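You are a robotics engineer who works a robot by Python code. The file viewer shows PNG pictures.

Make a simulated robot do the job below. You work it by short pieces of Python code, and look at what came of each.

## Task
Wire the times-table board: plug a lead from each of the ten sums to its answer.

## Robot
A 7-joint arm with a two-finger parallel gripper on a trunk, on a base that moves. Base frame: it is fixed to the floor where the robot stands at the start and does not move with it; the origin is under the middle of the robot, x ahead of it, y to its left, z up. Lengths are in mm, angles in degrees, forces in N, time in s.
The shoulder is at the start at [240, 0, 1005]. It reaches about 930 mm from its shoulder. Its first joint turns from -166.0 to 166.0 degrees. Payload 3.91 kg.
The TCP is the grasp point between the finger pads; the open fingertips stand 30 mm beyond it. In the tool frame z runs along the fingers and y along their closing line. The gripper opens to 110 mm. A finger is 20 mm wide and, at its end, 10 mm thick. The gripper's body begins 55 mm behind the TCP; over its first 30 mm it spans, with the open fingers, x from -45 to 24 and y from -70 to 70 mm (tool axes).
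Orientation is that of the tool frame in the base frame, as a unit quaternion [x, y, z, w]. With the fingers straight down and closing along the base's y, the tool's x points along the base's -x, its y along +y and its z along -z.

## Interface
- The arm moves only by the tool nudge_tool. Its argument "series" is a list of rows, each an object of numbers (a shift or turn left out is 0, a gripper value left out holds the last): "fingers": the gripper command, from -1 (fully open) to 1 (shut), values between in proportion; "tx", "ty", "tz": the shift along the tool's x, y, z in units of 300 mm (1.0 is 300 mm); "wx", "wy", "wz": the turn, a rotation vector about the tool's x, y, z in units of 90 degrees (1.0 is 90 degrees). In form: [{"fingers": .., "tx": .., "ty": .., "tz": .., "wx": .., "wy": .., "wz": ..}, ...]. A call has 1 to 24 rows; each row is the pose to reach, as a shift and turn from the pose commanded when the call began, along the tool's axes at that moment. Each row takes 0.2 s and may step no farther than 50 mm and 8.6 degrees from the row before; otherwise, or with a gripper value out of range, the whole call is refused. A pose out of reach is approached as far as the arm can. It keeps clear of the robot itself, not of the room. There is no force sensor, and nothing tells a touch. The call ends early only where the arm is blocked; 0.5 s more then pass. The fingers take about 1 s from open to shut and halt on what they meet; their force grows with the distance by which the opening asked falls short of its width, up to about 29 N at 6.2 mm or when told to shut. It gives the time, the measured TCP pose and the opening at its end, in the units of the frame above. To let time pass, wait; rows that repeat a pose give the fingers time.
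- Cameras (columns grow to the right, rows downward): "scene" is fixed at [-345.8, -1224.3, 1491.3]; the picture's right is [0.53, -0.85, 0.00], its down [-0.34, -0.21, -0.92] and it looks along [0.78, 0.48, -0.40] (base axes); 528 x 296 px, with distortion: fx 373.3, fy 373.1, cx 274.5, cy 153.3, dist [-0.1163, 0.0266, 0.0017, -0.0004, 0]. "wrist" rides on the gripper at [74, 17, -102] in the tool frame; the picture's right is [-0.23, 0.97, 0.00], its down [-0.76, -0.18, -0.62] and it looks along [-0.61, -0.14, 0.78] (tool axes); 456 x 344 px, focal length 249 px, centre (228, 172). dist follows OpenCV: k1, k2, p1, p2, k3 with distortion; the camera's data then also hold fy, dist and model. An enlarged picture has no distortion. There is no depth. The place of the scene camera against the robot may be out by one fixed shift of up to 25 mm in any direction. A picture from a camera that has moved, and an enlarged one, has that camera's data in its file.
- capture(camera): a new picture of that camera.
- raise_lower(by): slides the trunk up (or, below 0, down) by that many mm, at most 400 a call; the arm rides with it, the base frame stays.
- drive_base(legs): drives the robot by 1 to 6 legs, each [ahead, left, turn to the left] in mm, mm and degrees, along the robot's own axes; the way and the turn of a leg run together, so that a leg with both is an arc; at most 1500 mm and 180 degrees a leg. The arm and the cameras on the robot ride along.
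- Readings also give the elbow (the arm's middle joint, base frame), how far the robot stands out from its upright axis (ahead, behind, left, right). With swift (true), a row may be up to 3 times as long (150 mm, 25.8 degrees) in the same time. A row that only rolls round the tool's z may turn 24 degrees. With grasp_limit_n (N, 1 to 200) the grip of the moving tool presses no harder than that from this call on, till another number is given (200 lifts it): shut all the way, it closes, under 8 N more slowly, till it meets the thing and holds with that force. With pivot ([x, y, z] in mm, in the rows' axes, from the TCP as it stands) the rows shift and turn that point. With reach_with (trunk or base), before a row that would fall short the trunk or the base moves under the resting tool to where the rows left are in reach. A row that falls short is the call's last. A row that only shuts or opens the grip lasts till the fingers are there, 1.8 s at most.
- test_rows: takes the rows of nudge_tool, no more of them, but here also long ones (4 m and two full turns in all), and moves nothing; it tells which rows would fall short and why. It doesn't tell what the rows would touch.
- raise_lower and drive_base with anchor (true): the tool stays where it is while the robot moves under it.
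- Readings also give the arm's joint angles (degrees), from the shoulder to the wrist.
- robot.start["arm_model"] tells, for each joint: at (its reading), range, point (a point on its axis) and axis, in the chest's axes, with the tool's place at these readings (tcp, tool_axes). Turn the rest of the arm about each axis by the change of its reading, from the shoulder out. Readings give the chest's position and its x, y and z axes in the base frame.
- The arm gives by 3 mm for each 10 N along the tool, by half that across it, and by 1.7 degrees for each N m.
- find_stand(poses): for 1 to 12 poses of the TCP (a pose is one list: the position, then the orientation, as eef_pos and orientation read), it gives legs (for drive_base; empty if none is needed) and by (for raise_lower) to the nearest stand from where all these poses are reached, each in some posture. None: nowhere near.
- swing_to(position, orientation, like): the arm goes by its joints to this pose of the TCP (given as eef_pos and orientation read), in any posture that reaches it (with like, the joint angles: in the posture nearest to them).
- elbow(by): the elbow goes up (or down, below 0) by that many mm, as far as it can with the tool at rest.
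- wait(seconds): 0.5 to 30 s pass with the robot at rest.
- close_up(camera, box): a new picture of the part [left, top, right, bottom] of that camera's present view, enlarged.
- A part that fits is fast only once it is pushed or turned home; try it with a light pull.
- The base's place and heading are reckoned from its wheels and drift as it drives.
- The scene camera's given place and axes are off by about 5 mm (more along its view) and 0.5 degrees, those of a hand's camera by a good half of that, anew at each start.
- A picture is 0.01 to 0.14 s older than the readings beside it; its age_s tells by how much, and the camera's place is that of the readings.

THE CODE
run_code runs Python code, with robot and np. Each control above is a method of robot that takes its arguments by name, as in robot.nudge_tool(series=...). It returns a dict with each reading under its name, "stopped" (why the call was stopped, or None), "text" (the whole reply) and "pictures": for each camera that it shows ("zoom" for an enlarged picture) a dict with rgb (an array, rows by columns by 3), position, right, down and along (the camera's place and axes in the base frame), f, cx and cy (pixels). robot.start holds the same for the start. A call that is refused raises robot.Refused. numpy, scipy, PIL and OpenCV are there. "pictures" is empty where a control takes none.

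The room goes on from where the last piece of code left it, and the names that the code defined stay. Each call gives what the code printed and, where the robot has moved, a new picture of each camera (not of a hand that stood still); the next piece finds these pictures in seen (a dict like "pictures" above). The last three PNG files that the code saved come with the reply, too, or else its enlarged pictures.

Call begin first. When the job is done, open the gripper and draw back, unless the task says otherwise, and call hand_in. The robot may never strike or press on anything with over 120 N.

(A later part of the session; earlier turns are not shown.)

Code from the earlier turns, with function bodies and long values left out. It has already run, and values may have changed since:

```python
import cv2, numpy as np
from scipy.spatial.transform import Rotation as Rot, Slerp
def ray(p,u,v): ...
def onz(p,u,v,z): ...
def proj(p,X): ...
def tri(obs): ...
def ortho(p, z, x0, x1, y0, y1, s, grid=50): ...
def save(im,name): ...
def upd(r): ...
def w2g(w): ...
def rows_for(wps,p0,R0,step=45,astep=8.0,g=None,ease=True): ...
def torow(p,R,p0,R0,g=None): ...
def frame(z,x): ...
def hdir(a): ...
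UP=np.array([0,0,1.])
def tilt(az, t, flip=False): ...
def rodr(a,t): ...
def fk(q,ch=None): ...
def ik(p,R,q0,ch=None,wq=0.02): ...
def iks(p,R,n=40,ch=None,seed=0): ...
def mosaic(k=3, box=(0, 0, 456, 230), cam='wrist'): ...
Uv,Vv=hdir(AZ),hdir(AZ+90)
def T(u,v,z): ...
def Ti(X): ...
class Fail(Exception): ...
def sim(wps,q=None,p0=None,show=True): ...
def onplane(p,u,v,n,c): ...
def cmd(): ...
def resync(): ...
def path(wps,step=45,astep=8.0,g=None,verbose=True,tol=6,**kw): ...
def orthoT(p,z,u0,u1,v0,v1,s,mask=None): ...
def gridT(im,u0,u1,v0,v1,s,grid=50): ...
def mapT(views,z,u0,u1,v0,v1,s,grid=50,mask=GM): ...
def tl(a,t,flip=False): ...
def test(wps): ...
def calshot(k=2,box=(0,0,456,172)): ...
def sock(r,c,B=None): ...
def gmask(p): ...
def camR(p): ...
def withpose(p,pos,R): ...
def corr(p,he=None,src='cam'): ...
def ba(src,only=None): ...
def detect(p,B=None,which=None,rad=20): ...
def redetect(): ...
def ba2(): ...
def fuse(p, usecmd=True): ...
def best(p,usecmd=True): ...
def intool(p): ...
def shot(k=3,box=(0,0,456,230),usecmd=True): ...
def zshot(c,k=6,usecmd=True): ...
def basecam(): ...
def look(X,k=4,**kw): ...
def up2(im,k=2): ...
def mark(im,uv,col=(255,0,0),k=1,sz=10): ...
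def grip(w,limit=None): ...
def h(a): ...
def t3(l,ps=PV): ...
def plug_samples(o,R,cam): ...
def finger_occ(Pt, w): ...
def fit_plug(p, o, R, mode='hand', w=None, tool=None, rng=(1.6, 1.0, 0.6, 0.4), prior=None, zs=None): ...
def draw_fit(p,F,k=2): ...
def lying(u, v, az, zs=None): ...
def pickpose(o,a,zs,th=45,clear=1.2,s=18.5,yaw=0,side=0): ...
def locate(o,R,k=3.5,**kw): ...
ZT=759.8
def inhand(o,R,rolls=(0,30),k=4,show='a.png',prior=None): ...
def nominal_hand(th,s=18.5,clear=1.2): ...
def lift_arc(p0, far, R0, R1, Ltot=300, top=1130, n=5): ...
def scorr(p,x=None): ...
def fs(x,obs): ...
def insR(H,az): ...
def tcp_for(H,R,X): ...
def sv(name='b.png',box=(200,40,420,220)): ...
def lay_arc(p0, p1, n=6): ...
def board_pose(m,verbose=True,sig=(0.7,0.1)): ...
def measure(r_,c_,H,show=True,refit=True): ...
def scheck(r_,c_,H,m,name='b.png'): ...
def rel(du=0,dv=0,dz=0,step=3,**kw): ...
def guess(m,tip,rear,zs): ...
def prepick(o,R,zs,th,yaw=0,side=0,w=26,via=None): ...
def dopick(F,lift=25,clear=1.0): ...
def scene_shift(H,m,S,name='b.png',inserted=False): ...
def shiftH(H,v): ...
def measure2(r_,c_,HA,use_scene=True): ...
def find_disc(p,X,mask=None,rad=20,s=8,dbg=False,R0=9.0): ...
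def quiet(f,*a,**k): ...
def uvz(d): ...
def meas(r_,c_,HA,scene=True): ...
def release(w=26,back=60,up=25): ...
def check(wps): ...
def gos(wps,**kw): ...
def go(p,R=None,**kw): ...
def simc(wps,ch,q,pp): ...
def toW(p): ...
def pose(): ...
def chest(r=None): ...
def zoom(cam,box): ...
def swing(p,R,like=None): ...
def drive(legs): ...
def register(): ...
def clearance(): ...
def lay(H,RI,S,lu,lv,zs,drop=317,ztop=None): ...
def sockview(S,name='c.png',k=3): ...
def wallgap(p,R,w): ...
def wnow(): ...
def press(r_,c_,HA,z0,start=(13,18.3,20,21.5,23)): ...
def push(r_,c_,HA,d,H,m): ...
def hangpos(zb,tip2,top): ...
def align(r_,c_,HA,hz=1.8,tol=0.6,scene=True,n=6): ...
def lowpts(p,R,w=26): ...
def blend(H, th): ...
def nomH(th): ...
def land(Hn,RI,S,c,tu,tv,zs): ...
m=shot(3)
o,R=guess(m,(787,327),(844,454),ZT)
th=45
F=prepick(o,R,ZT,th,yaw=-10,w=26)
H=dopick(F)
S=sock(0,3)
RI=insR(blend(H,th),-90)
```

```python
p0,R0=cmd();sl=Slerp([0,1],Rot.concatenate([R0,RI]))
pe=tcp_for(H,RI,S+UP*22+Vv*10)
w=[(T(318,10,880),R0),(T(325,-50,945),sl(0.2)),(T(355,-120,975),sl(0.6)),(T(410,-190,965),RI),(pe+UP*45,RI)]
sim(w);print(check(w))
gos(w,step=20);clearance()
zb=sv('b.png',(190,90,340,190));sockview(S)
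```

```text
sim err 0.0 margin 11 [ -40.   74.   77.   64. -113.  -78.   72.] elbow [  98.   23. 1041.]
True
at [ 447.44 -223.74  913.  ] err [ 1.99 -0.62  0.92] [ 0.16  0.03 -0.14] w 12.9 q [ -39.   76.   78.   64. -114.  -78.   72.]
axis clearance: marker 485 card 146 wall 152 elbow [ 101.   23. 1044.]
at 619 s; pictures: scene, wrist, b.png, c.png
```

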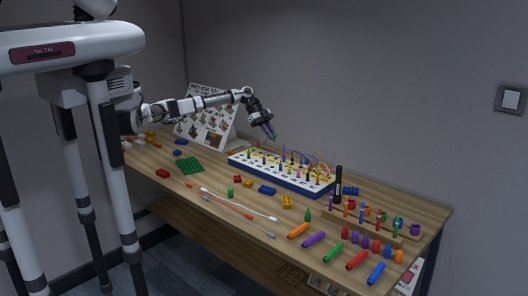

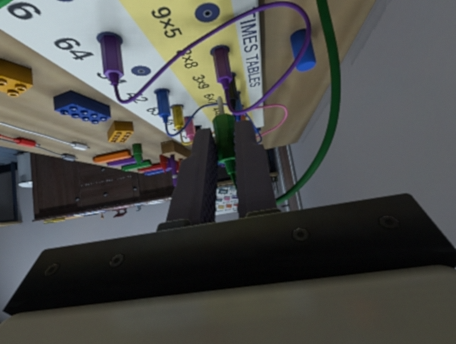

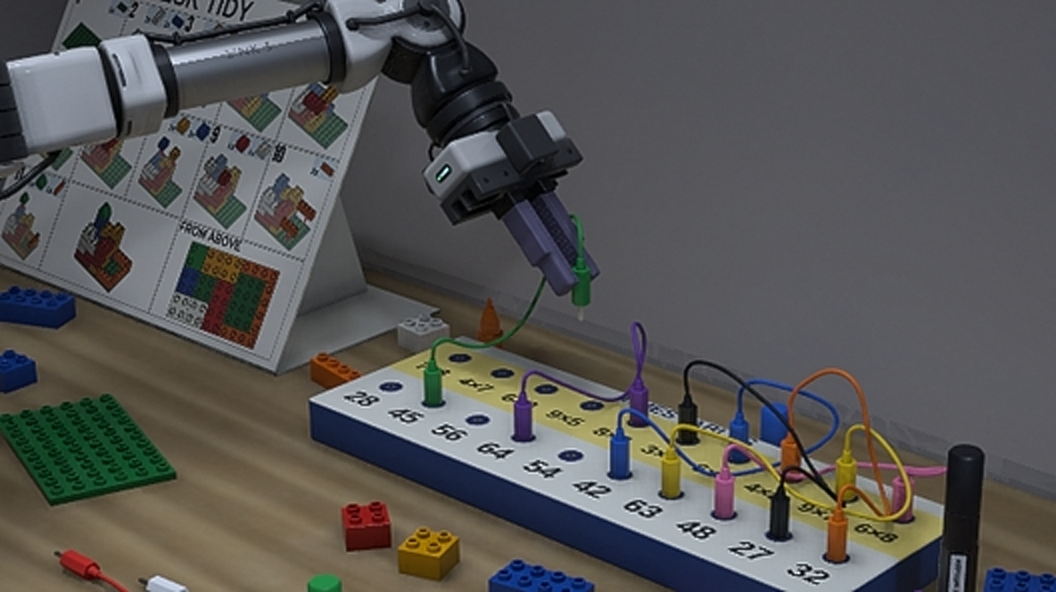

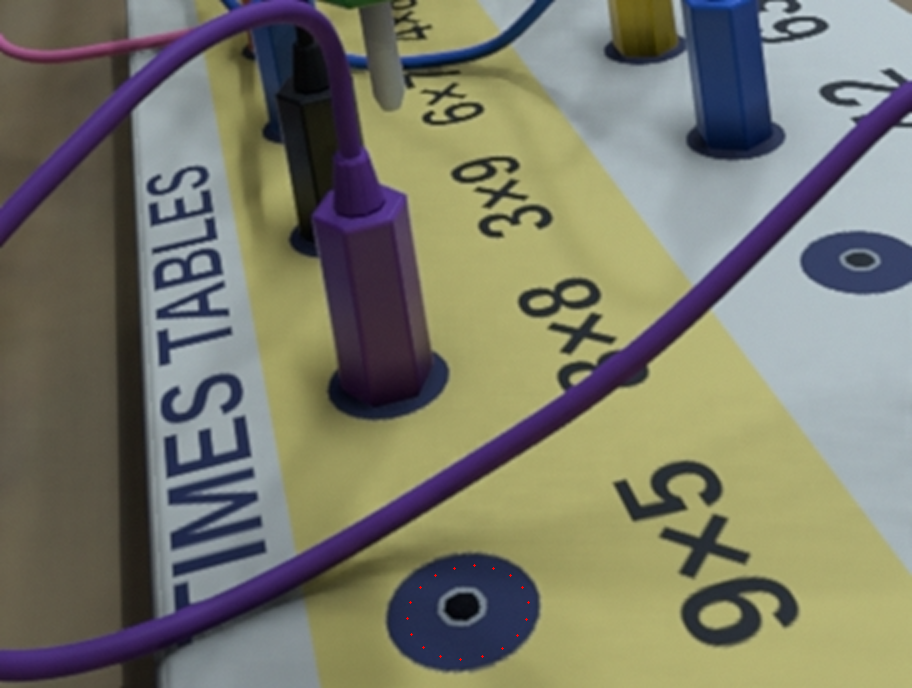

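```python
HA=inhand(*nominal_hand(th))
go(tcp_for(H,RI,S+UP*22+Vv*12),RI,step=10);go(tcp_for(H,RI,S+UP*7+Vv*12),RI,step=5)
go(tcp_for(H,RI,S+UP*6),RI,step=3)
d,H2,m=meas(0,3,HA)
zb=sv('b.png',(235,125,315,180));sockview(S)
```

```text
hand: tip [16.47 -0.05 49.76] pitch 44.2 side -0.8 roll0 0 x [-0.14  0.14 -0.01  0.75  0.78 -3.23] score 0.51 61
at [ 446.44 -222.58  868.7 ] err [ 0.87 -1.3   1.62] [ 0.31  0.02 -0.15] w 12.9 q [ -39.   72.   79.   61. -112.  -76.   75.]
at [ 446.16 -221.41  853.7 ] err [ 0.77 -0.1   1.62] [ 0.31  0.02 -0.15] w 12.9 q [ -38.   70.   79.   60. -111.  -76.   77.]
at [ 446.39 -234.43  852.3 ] err [ 0.85 -1.14  1.22] [ 0.31  0.02 -0.15] w 12.9 q [ -38.   70.   79.   61. -111.  -75.   76.]
  [-0.59  2.    8.09] | board fit n 4 | hand [19.   0.2 50.3] 0.8 lean [-0.4  1.1] target seen True | pin -0.1 17.0 body -0.0 27.0 -> along sight -0.0 | lag 1.4
at 623 s; pictures: scene, wrist, a.png, b.png, c.png
```

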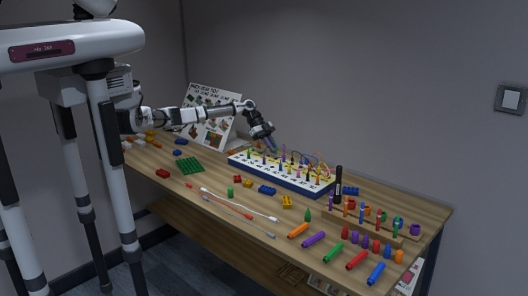

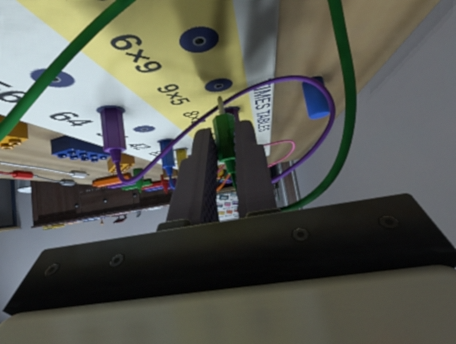

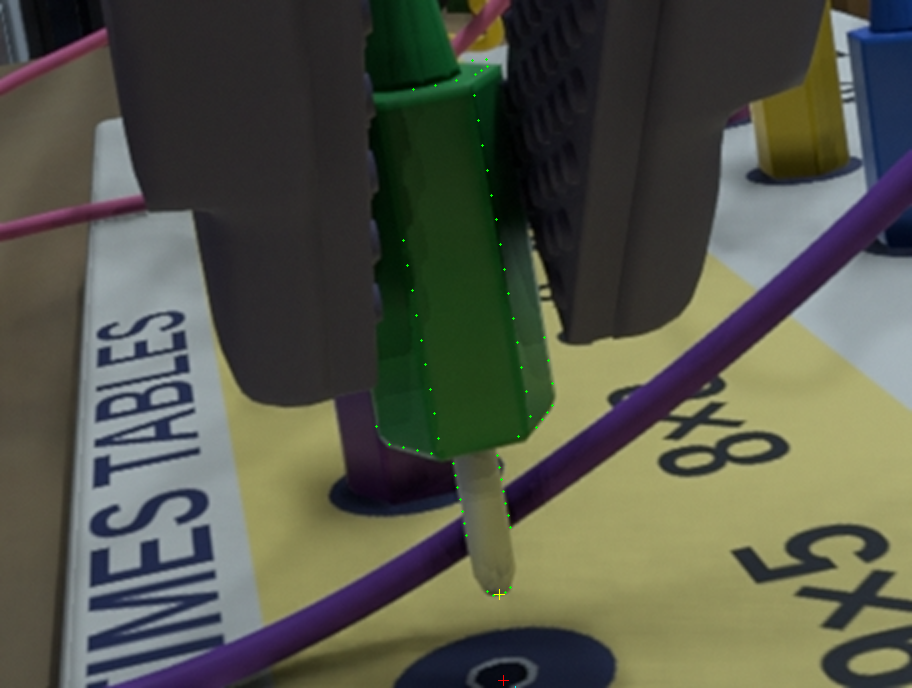

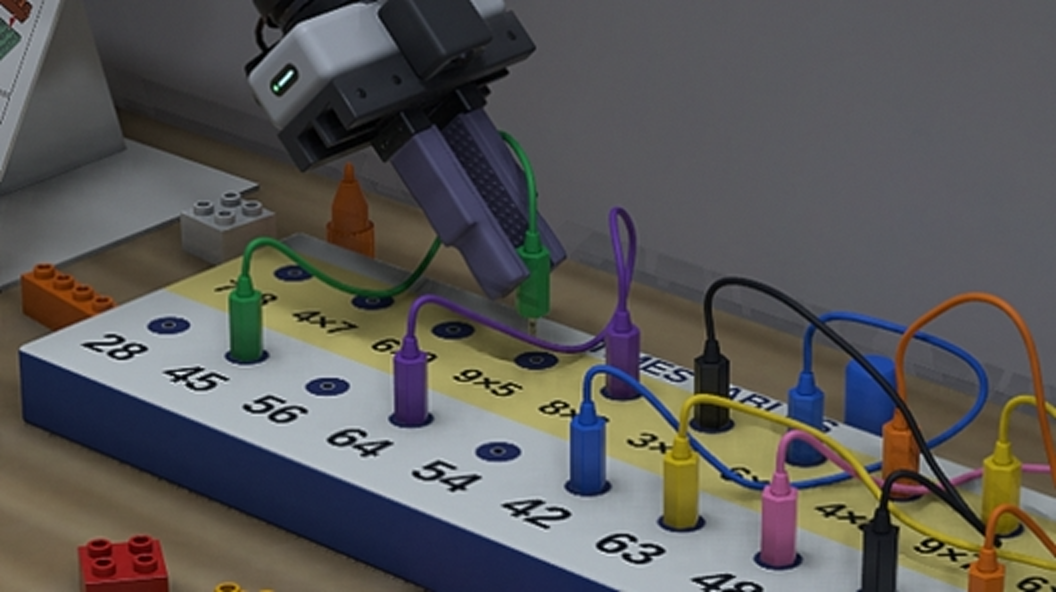

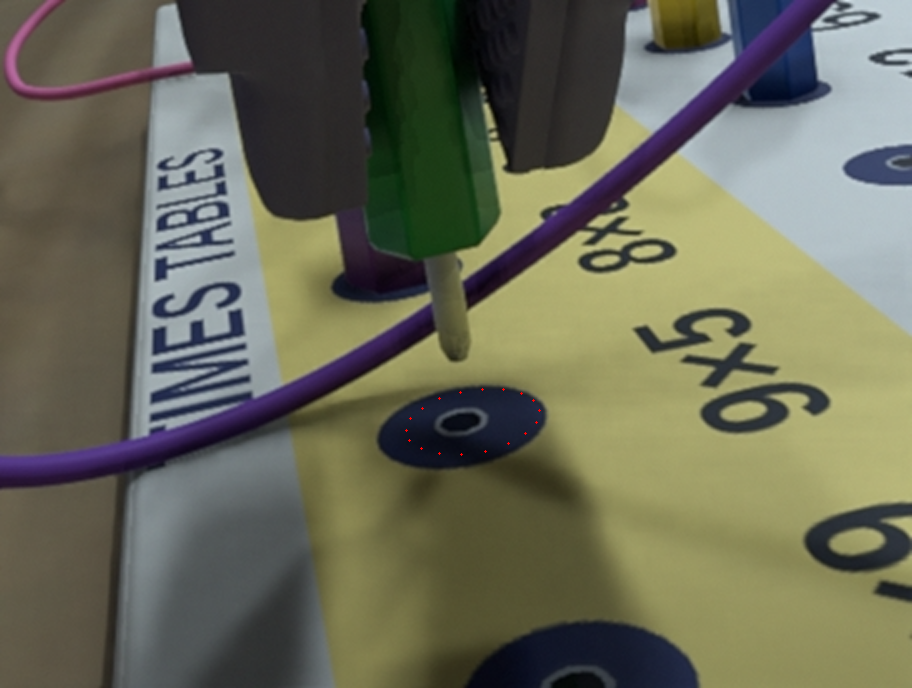

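```python
HA=inhand(*nominal_hand(th))
rel(0,0,-4,step=3);rel(0,-14,0,step=3)
sockview(S,'b.png')
rel(0.5,12.5,0,step=3)
d,H2,m=meas(0,3,HA)
sockview(S)
```

```text
hand: tip [18.65  0.14 51.33] pitch 46.9 side 0.1 roll0 0 x [ 1.57  0.13  2.05 -1.9  -0.1  -2.69] score 0.85 63
at [ 445.91 -233.29  848.7 ] err [0.55 0.06 1.62] [ 0.23 -0.05 -0.11] w 12.9 q [ -38.   70.   79.   61. -111.  -75.   76.]
at [ 445.1 -248.   848.4] err [-0.37 -0.52  1.32] [ 0.34  0.05 -0.07] w 12.9 q [ -37.   70.   80.   62. -111.  -74.   75.]
at [ 445.61 -235.26  847.3 ] err [-0.31 -0.28  0.22] [ 0.41 -0.03 -0.04] w 12.9 q [ -38.   70.   80.   61. -111.  -75.   76.]
  [ 0.06 -0.37  2.88] | board fit n 3 | hand [18.98  0.24 50.64] 0.85 lean [-0.2  0.6] target seen True | pin -0.45 16.0 body -1.0 21.0 -> along sight -1.15 | lag 0.4
at 626 s; pictures: scene, wrist, a.png, b.png, c.png
```

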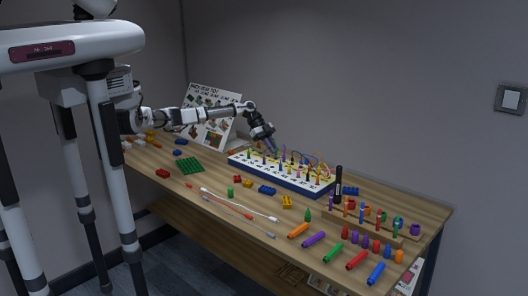

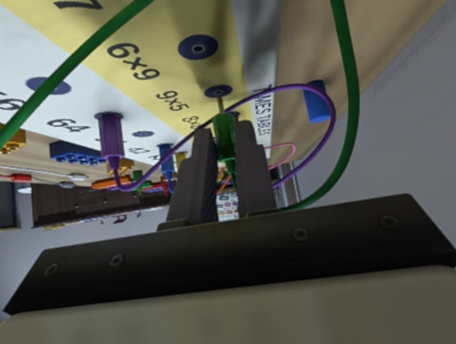

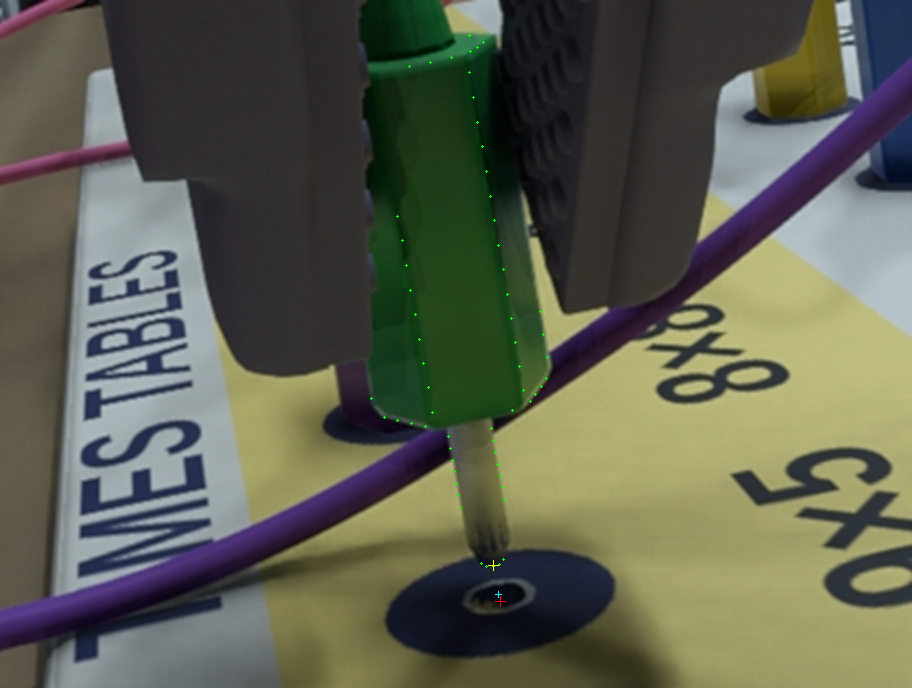

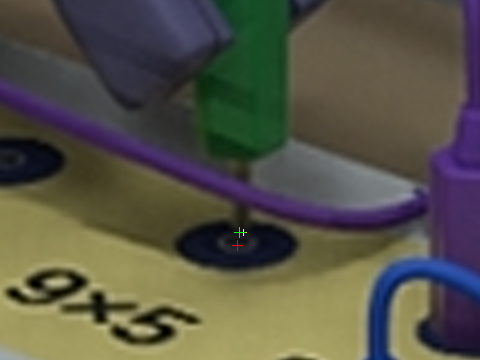

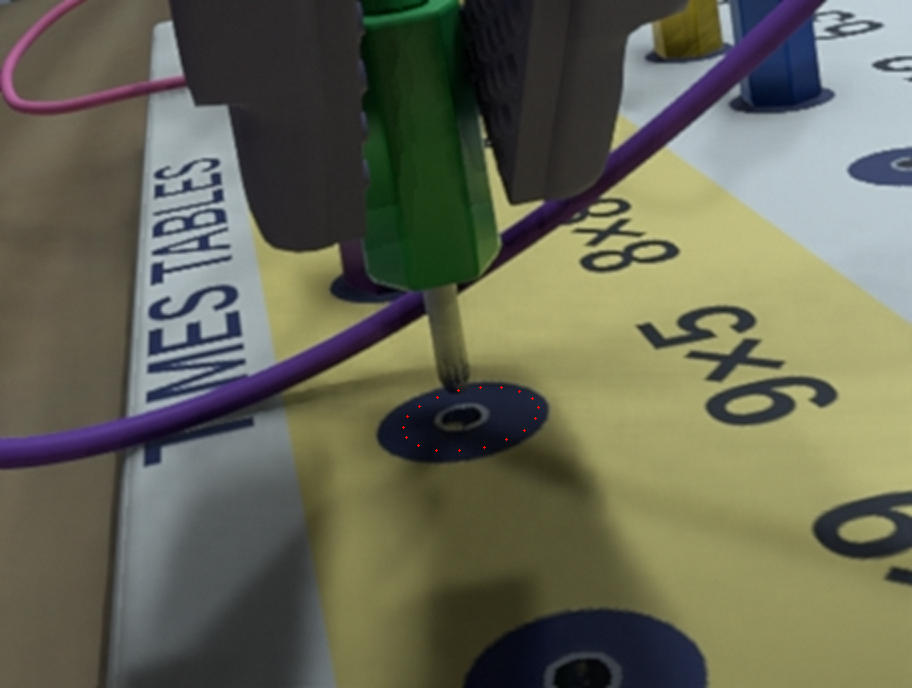

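```python
zw=look(S+UP*8,3);zb=sv('b.png',(258,148,298,175))
print(zw['rgb'].shape,zb['rgb'].shape)
wp=np.array([(120,432),(240,392),(340,345),(420,303),(510,245),(600,185),(700,105)],float)
Hh,Ww=zw['rgb'].shape[:2]
im=up2(zb['rgb'])
for (x,y) in wp:
    px,py=h((2*Ww-1-x,2*Hh-1-y))
    pts=np.array([onplane(zw,px,py,Vv,(S@Vv)-dv) for dv in (0,5,10,15,20,25)])
    print(x,y,[uvz(p-S).round().tolist() for p in pts])
    mark(im,proj(zb,pts),(255,0,0),2,3)
    mark(im,proj(zb,pts[2:3]),(0,255,0),2,5)
save(im,'b.png')
```

```text
(344, 456, 3) (296, 528, 3)
120.0 432.0 [[36.0, -0.0, 7.0], [36.0, -5.0, 5.0], [37.0, -10.0, 3.0], [37.0, -15.0, 1.0], [38.0, -20.0, -1.0], [38.0, -25.0, -4.0]]
240.0 392.0 [[23.0, 0.0, 8.0], [23.0, -5.0, 6.0], [23.0, -10.0, 4.0], [23.0, -15.0, 2.0], [23.0, -20.0, 0.0], [24.0, -25.0, -2.0]]
340.0 345.0 [[12.0, -0.0, 11.0], [12.0, -5.0, 9.0], [12.0, -10.0, 7.0], [11.0, -15.0, 5.0], [11.0, -20.0, 3.0], [11.0, -25.0, 1.0]]
420.0 303.0 [[3.0, -0.0, 13.0], [3.0, -5.0, 12.0], [2.0, -10.0, 10.0], [1.0, -15.0, 8.0], [1.0, -20.0, 6.0], [0.0, -25.0, 4.0]]
510.0 245.0 [[-7.0, -0.0, 17.0], [-8.0, -5.0, 16.0], [-9.0, -10.0, 14.0], [-10.0, -15.0, 12.0], [-11.0, -20.0, 10.0], [-12.0, -25.0, 9.0]]
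600.0 185.0 [[-18.0, 0.0, 22.0], [-19.0, -5.0, 20.0], [-20.0, -10.0, 19.0], [-22.0, -15.0, 17.0], [-23.0, -20.0, 15.0], [-24.0, -25.0, 14.0]]
700.0 105.0 [[-30.0, -0.0, 28.0], [-32.0, -5.0, 27.0], [-33.0, -10.0, 25.0], [-35.0, -15.0, 24.0], [-37.0, -20.0, 22.0], [-38.0, -25.0, 21.0]]
at 626 s; pictures: b.png
```

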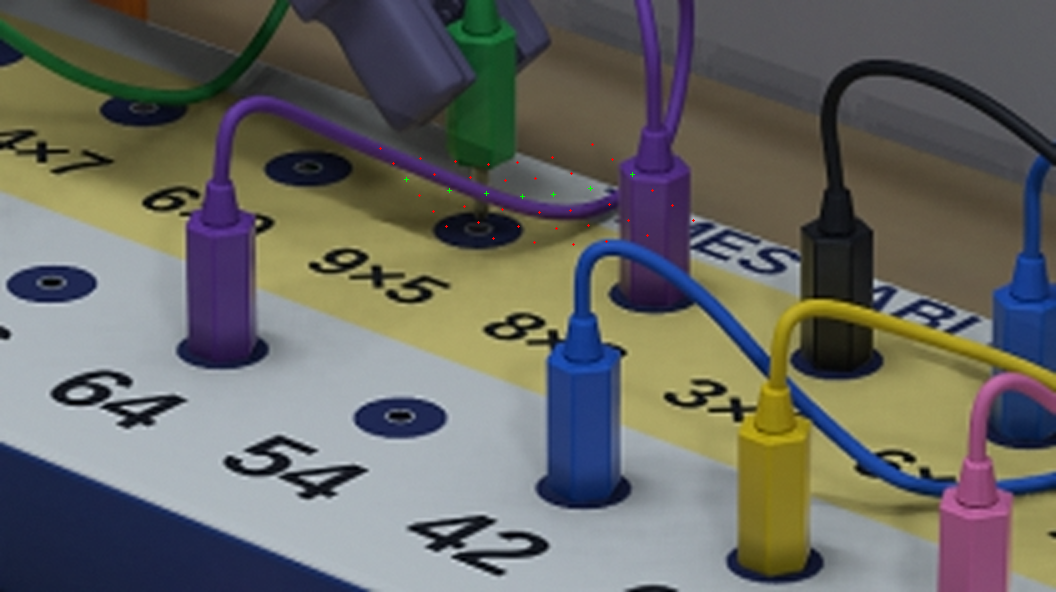

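```python
d,H2,m=align(0,3,HA); push(0,3,HA,d,H2,m)
sockview(S,'c.png')
release(back=65,up=40)
zb=sv('b.png',(215,115,345,205))
```

```text
[ 0.05 -0.37  2.88] | board fit n 3 | hand [18.98  0.24 50.64] 0.84 lean [-0.2  0.6] target seen True | pin -0.45 16.0 body -1.05 21.0 -> along sight -1.15 | lag 0.4
  [-0.04 -0.39 -4.13] | board fit n 3 | hand [18.7   0.12 51.42] 0.78 lean [-0.3  1.3] target seen True |  | lag 2.6
  [-0.11  0.05 -8.8 ] | board fit n 3 | hand [19.06  0.06 50.95] 0.59 lean [-0.4  2.7] target seen True |  | lag 4.7
  [ -0.12  -0.74 -13.8 ] | board fit n 2 | hand [18.66  0.07 51.55] 0.45 lean [-0.3  0.6] target seen False |  | lag 5.1
  [ -0.18  -0.8  -14.31] | board fit n 2 | hand [18.6  -0.01 51.69] 0.47 lean [-0.4  0.6] target seen False |  | lag 6.3
  [ -0.3   -1.04 -14.33] | board fit n 2 | hand [18.47 -0.15 51.82] 0.49 lean [-0.7  0.1] target seen False |  | lag 7.8
  [ -0.24  -0.61 -14.06] | board fit n 2 | hand [18.67 -0.05 51.36] 0.44 lean [-0.7  1.2] target seen False |  | lag -0.4
home depth -14.33 after pull -14.06 hand rose 0.3
width 25.9
at 635 s; pictures: scene, wrist, a.png, c.png, b.png
```

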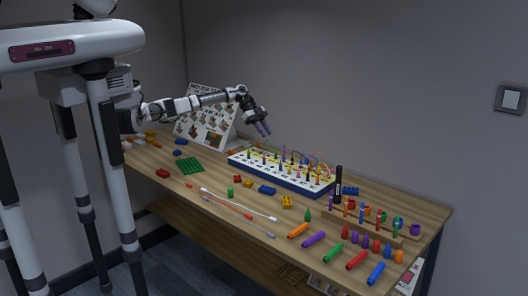

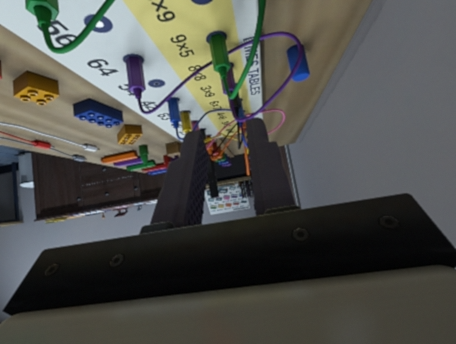

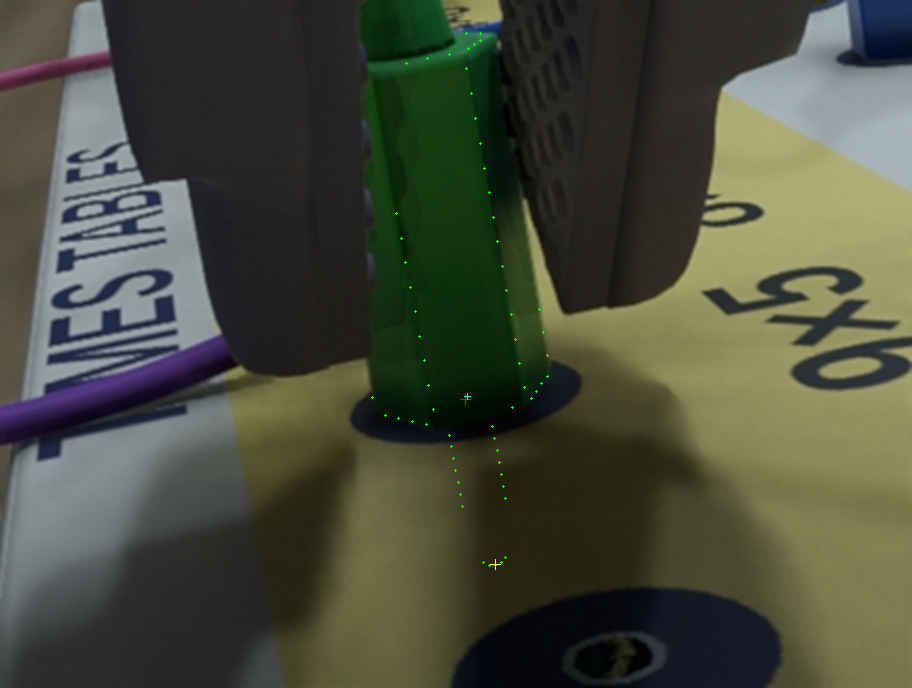

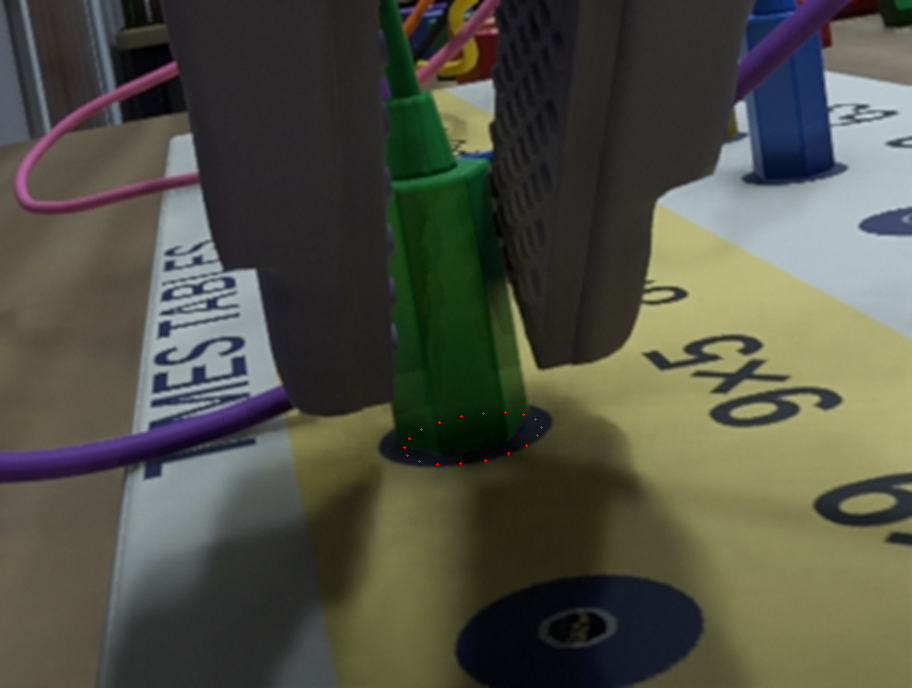

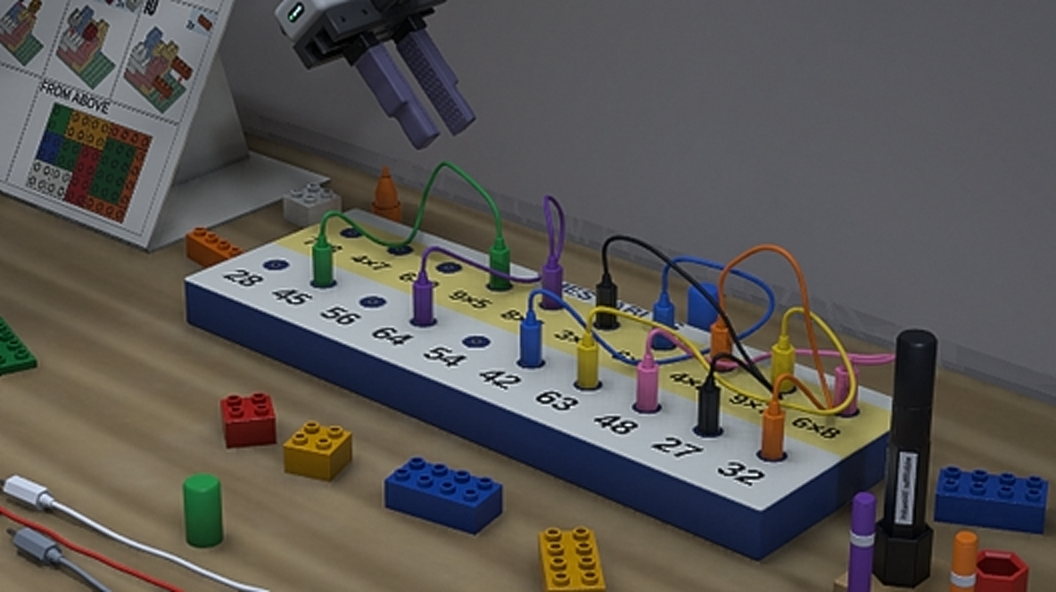

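```python
p0,R0=cmd()
w=[(p0+UP*30,R0),(T(390,-190,980),tl(120,0))]
sim(w);gos(w,step=24);clearance()
m=shot(3);save(m['rgb'],'c.png')
```

```text
sim err 0.0 margin 24 [ -40.  100.   93.   84. -100.  -88.   17.] elbow [ 102.   29. 1189.]
at [ 390.25 -190.56  981.5 ] err [ 0.16 -0.59  1.5 ] [ 0.03 -0.16 -0.24] w 25.9 q [ -40.  100.   93.   84. -100.  -88.   18.]
axis clearance: marker 482 card 257 wall 209 elbow [ 102.   29. 1191.]
at 638 s; pictures: scene, wrist, c.png
```

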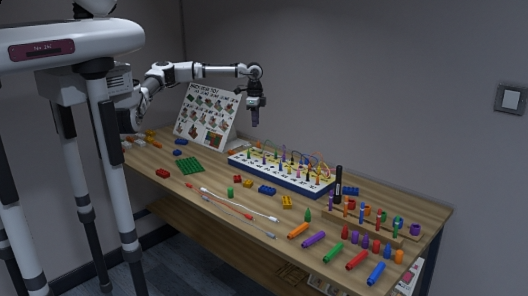

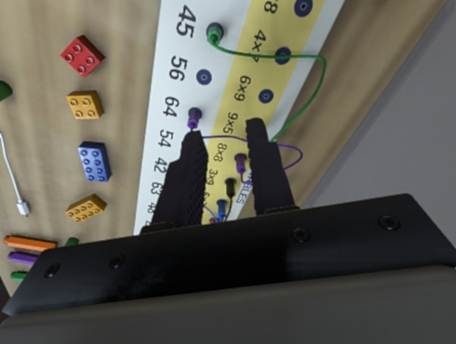

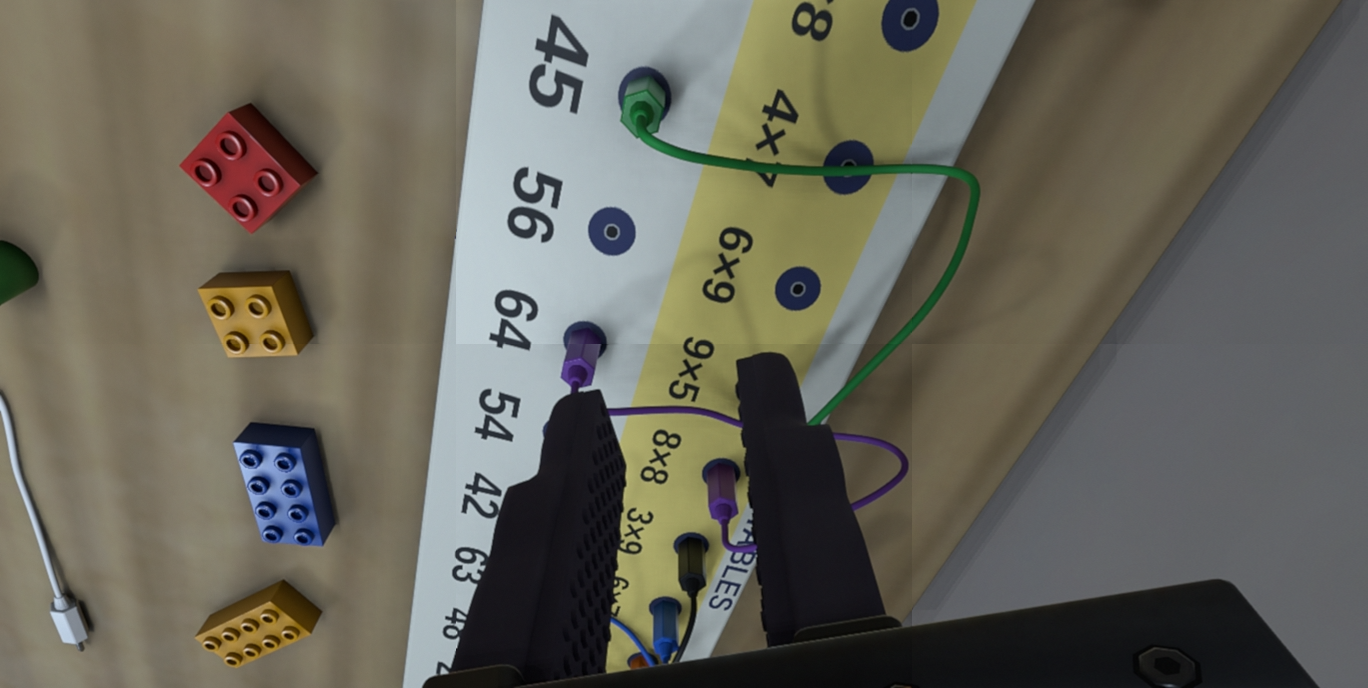

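```python
w=[(T(250,-180,990),tl(110,10)),(T(85,-165,900),tl(90,38))]
sim(w);gos(w,step=28);clearance()
m=shot(3);save(m['rgb'],'c.png')
```

```text
sim err 0.0 margin 6 [ -41.  107.  111.  141.  -89. -101.   -7.] elbow [  92.   31. 1226.]
at [  84.74 -164.56  899.6 ] err [-0.18  0.48 -0.4 ] [ 0.09 -0.22 -0.36] w 25.9 q [ -41.  108.  112.  141.  -89. -100.   -7.]
axis clearance: marker 467 card 412 wall 509 elbow [  91.   28. 1231.]
at 641 s; pictures: scene, wrist, c.png
```

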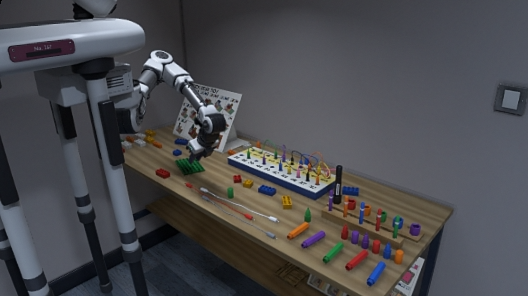

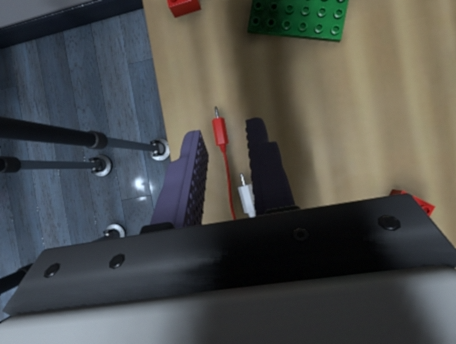

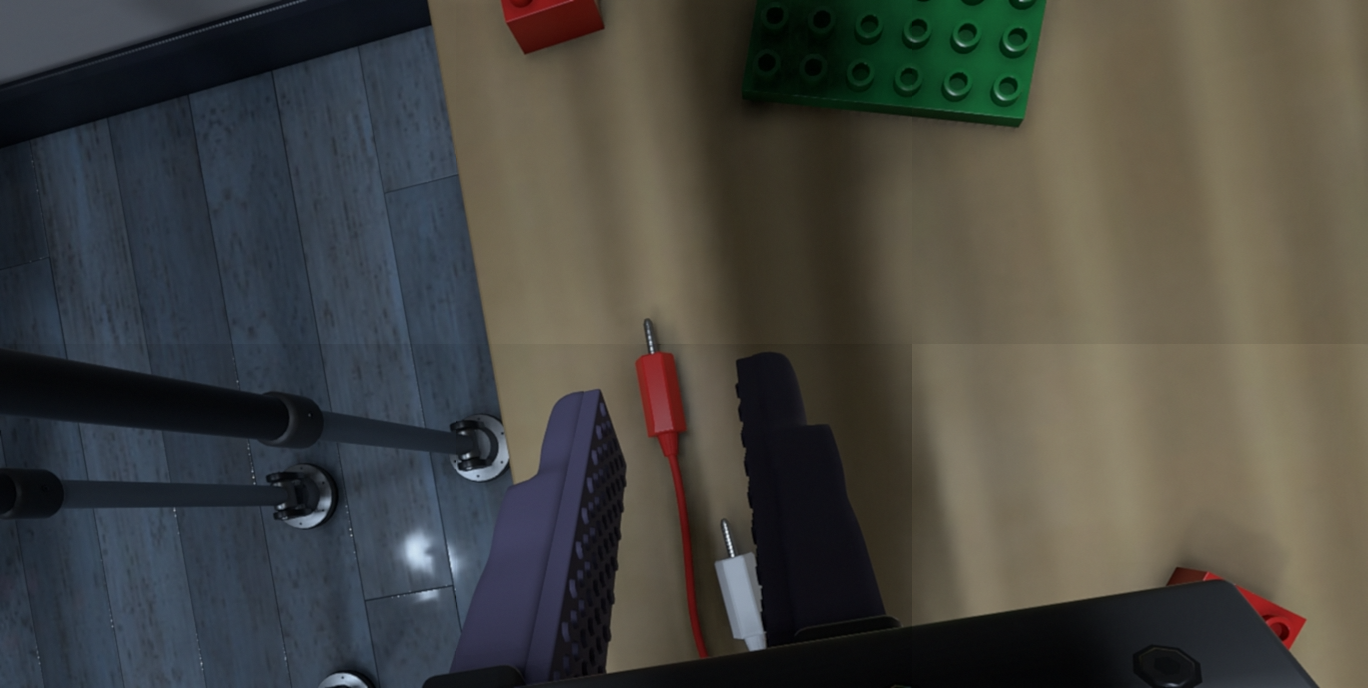

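```python
th=45
o,R=guess(m,(647,319),(671,456),ZT)
pp,RR=pickpose(o,R.apply([0,0,1]),ZT,th);lowpts(pp,RR);sim([(pp+UP*55,RR),(pp,RR)])
F=prepick(o,R,ZT,th,w=26)
zb=sv('b.png',(150,110,310,260))
```

```text
guess [ 67.12 -95.67 766.04] 89.2 len 49.7
low body/box/finger points (u,v,z): [[8.0, -196.0, 813.0], [124.0, -198.0, 813.0], [49.0, -216.0, 799.0], [83.0, -216.0, 799.0], [39.0, -148.0, 781.0], [94.0, -149.0, 781.0], [8.0, -165.0, 844.0], [124.0, -167.0, 844.0]]
sim err 0.0 margin 6 [ -33.   96.  132.  135.  -74. -100.  -15.] elbow [ 125.   -0. 1145.]
plug tip [ 67.   -94.64 765.89] az 89.3 x [ 0.06  1.04 -0.18  0.06 -0.22  0.05] score 0.86 103
at 643 s; pictures: scene, wrist, a.png, b.png
```

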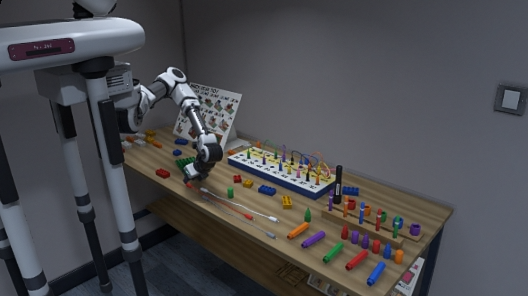

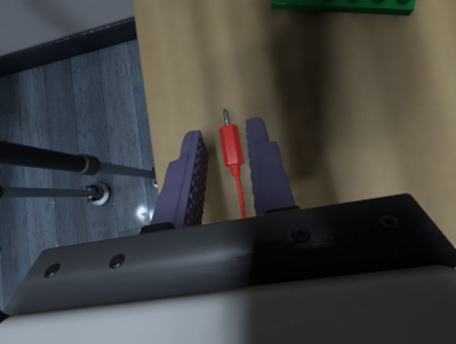

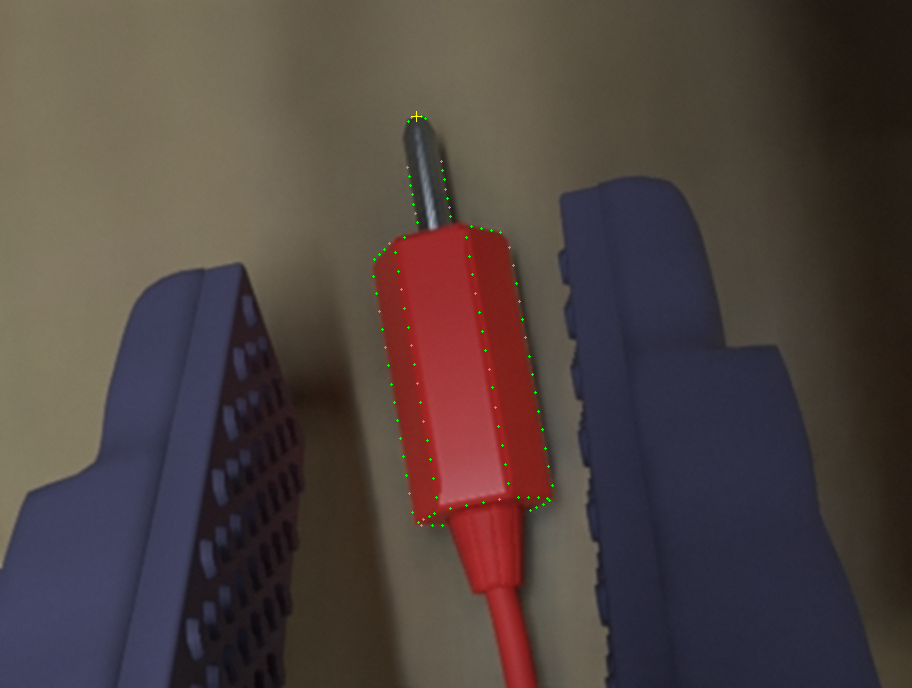

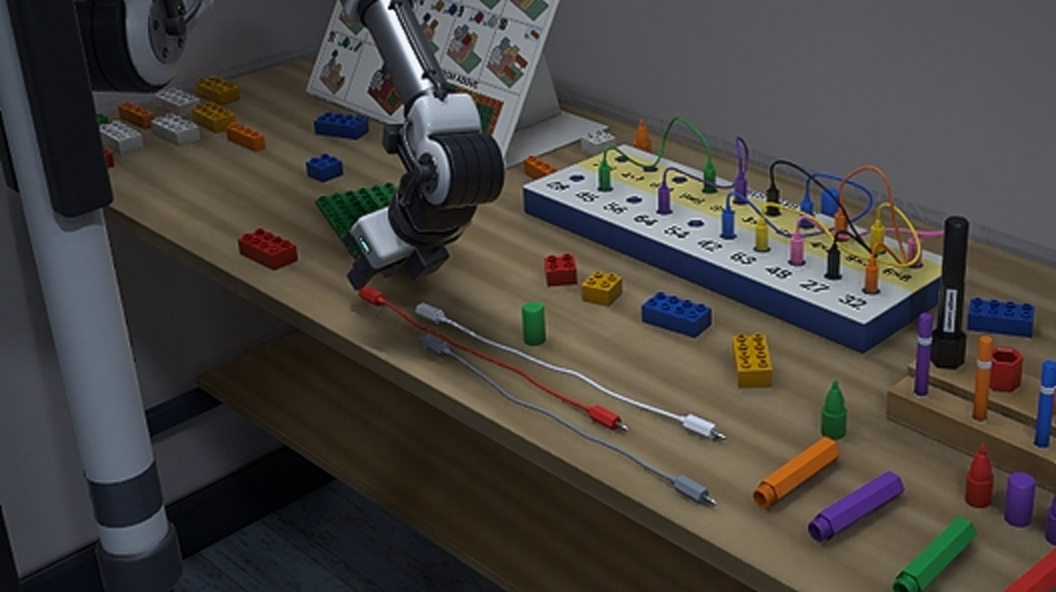

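```python
assert F['score']>0.6
far=Ti(onz(zb,*h((593,410)),ZT+6));fartip=Ti(onz(zb,*h((626,427)),ZT+6));print('far rear',far,'tip',fartip)
H=dopick(F)
Rt2=Rot.from_rotvec(Vv*np.radians(-20))*tl(90,-5)
w=lift_arc(cmd()[0],T(far[0]+5,far[1]-15,765),cmd()[1],Rt2,top=1090);w.append((T(far[0]+5,far[1]-15,1170),Rt2))
print([Ti(p).round().tolist() for p,_ in w]);sim(w);print(check(w))
```

```text
far rear [  64.53 -449.45  765.8 ] tip [  64.32 -490.84  765.8 ]
plug tip [ 67.04 -94.11 765.48] az 89.3 x [ 0.13  0.52 -0.48  0.18 -0.62  0.04] score 0.91 103
corner above surface 2.87 tip in tool [16.22  0.33 51.33]
lowered
width 13.1
at [  65.66 -142.46  813.1 ] err [-0.93 -1.47  0.77] [-0.03 -0.04 -0.15] w 13.1 q [ -34.   98.  130.  137.  -76. -101.  -14.]
hand: tip [17.49  0.1  50.01] pitch 46.0 side -0.5 roll0 0 x [ 0.56  0.21  0.55 -0.98  0.43 -3.06] score 0.86 63
[[67.0, -184.0, 893.0], [67.0, -240.0, 960.0], [68.0, -301.0, 1016.0], [69.0, -373.0, 1061.0], [70.0, -464.0, 1090.0], [70.0, -464.0, 1170.0]]
sim err 0.0 margin 0 [ -18.  117.   63.  124. -107.  -97.  -21.] elbow [ 117. -108. 1314.]
True
at 646 s; pictures: scene, wrist, a.png
```

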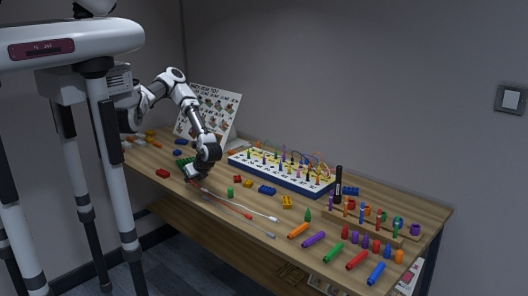

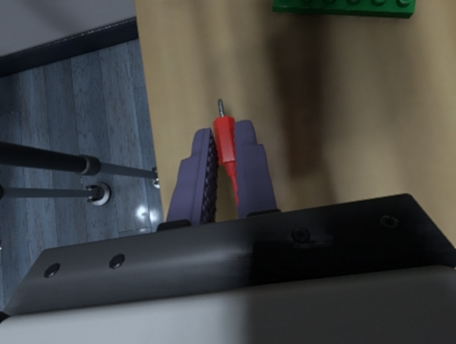

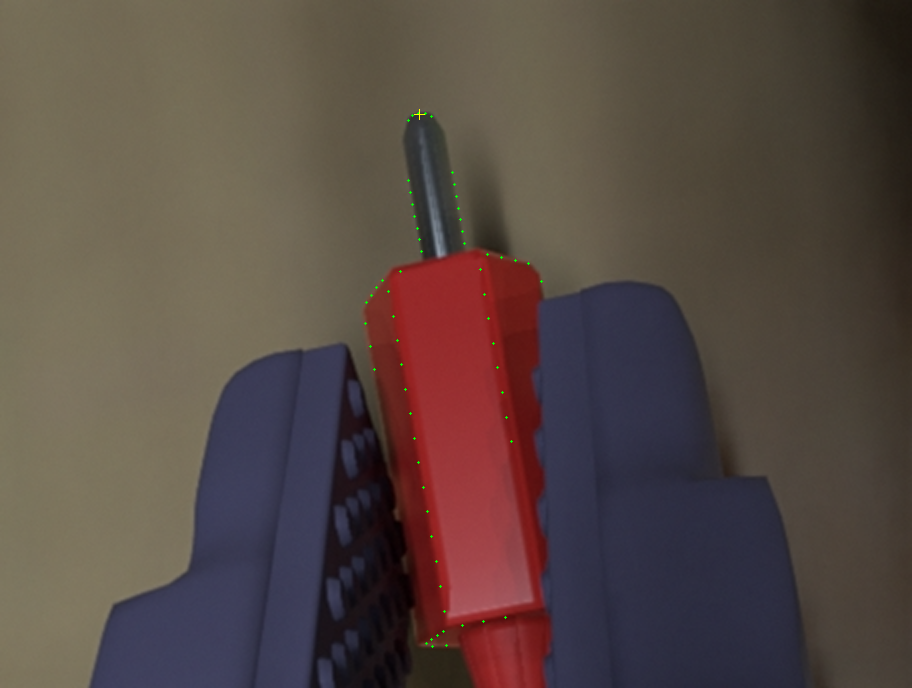

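```python
w=lift_arc(cmd()[0],T(66,-458,765),cmd()[1],Rt2,top=1090);w.append((T(66,-458,1170),Rt2))
gos(w,step=24);clearance()
zb=sv('b.png',(130,40,400,270))
```

```text
at [  65.34 -458.69 1172.4 ] err [-0.76 -0.58  2.4 ] [0.04 0.06 0.14] w 13.1 q [ -17.  115.   61.  124. -106. -100.  -22.]
axis clearance: marker 465 card 526 wall 476 elbow [ 124. -109. 1302.]
at 652 s; pictures: scene, wrist, b.png
```

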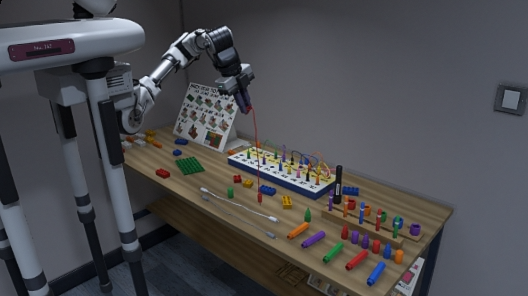

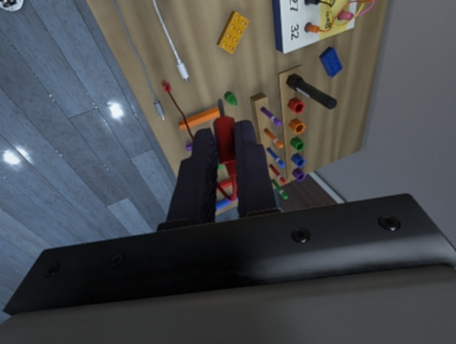

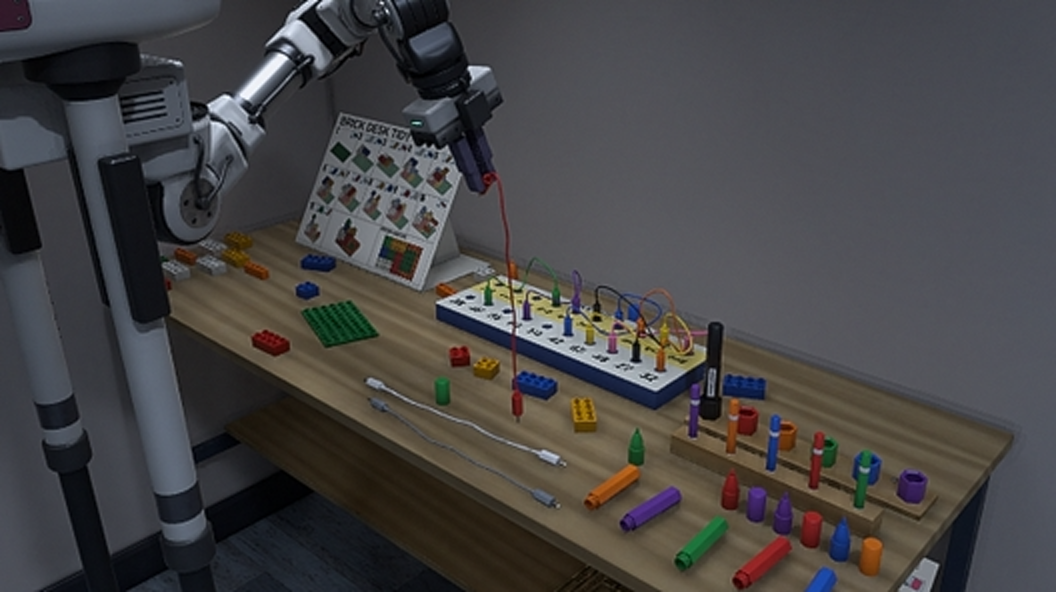

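```python
Hn0=nomH(45);RI=insR(Hn0,0);S=sock(1,4)
w=[(T(110,-400,1200),Rt2),(T(200,-260,1200),tl(140,-35)),(T(195,-110,1170),RI),(T(192,-100,1125),RI)]
q=None
for i in range(1,len(w)+1): sim(w[:i])
print(check(w))
```

```text
sim err 0.0 margin 11 [ -28.  111.   55.  124. -107. -104.  -11.] elbow [ 114.  -46. 1281.]
sim err 0.0 margin 11 [-54.  90.  47. 128. -98. -94. -34.] elbow [  37.  103. 1161.]
sim err 0.0 margin 6 [-76.  84.  48. 141. -79. -98. -56.] elbow [ -80.  167. 1122.]
sim err 0.0 margin 2 [-80.  78.  55. 145. -73. -96. -54.] elbow [-103.  170. 1082.]
True
at 652 s; pictures: scene, wrist
```

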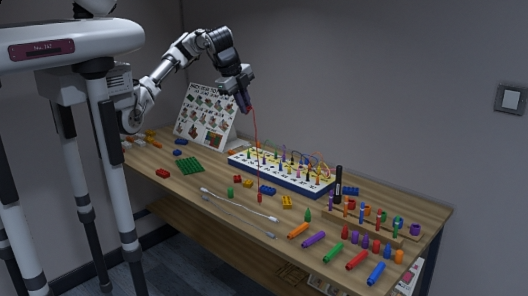

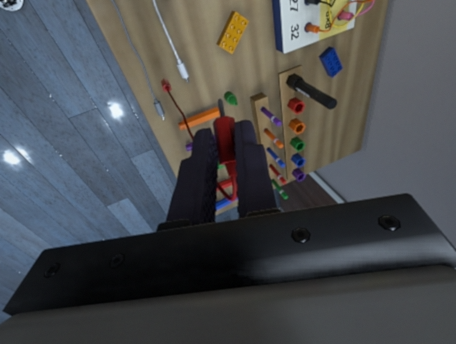

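```python
RL=Rot.from_rotvec(Vv*np.radians(15))*RI
w=[(T(110,-400,1200),Rt2),(T(200,-260,1200),tl(140,-25)),(T(195,-110,1170),RL),(T(195,-100,1125),RL)]
sim(w);sim(w+[(T(195,-100,1070),RL)])
gos(w,step=22);clearance();upd(robot.wait(seconds=2))
zb=sv('b.png',(130,40,350,220))
m=shot(2,(0,0,456,344));save(m['rgb'],'c.png')
```

```text
sim err 0.0 margin 11 [ -77.   87.   56.  136.  -87. -100.  -54.] elbow [ -83.  168. 1135.]
sim err 0.0 margin 7 [-79.  82.  64. 140. -79. -97. -54.] elbow [ -96.  170. 1099.]
at [ 197.   -101.65 1124.8 ] err [ 1.71 -1.94 -0.2 ] [ 0.13 -0.23  0.  ] w 13.1 q [-79.  92.  58. 135. -90. -94. -55.]
axis clearance: marker 631 card 419 wall 431 elbow [ -98.  172. 1164.]
at 662 s; pictures: scene, wrist, b.png, c.png
```

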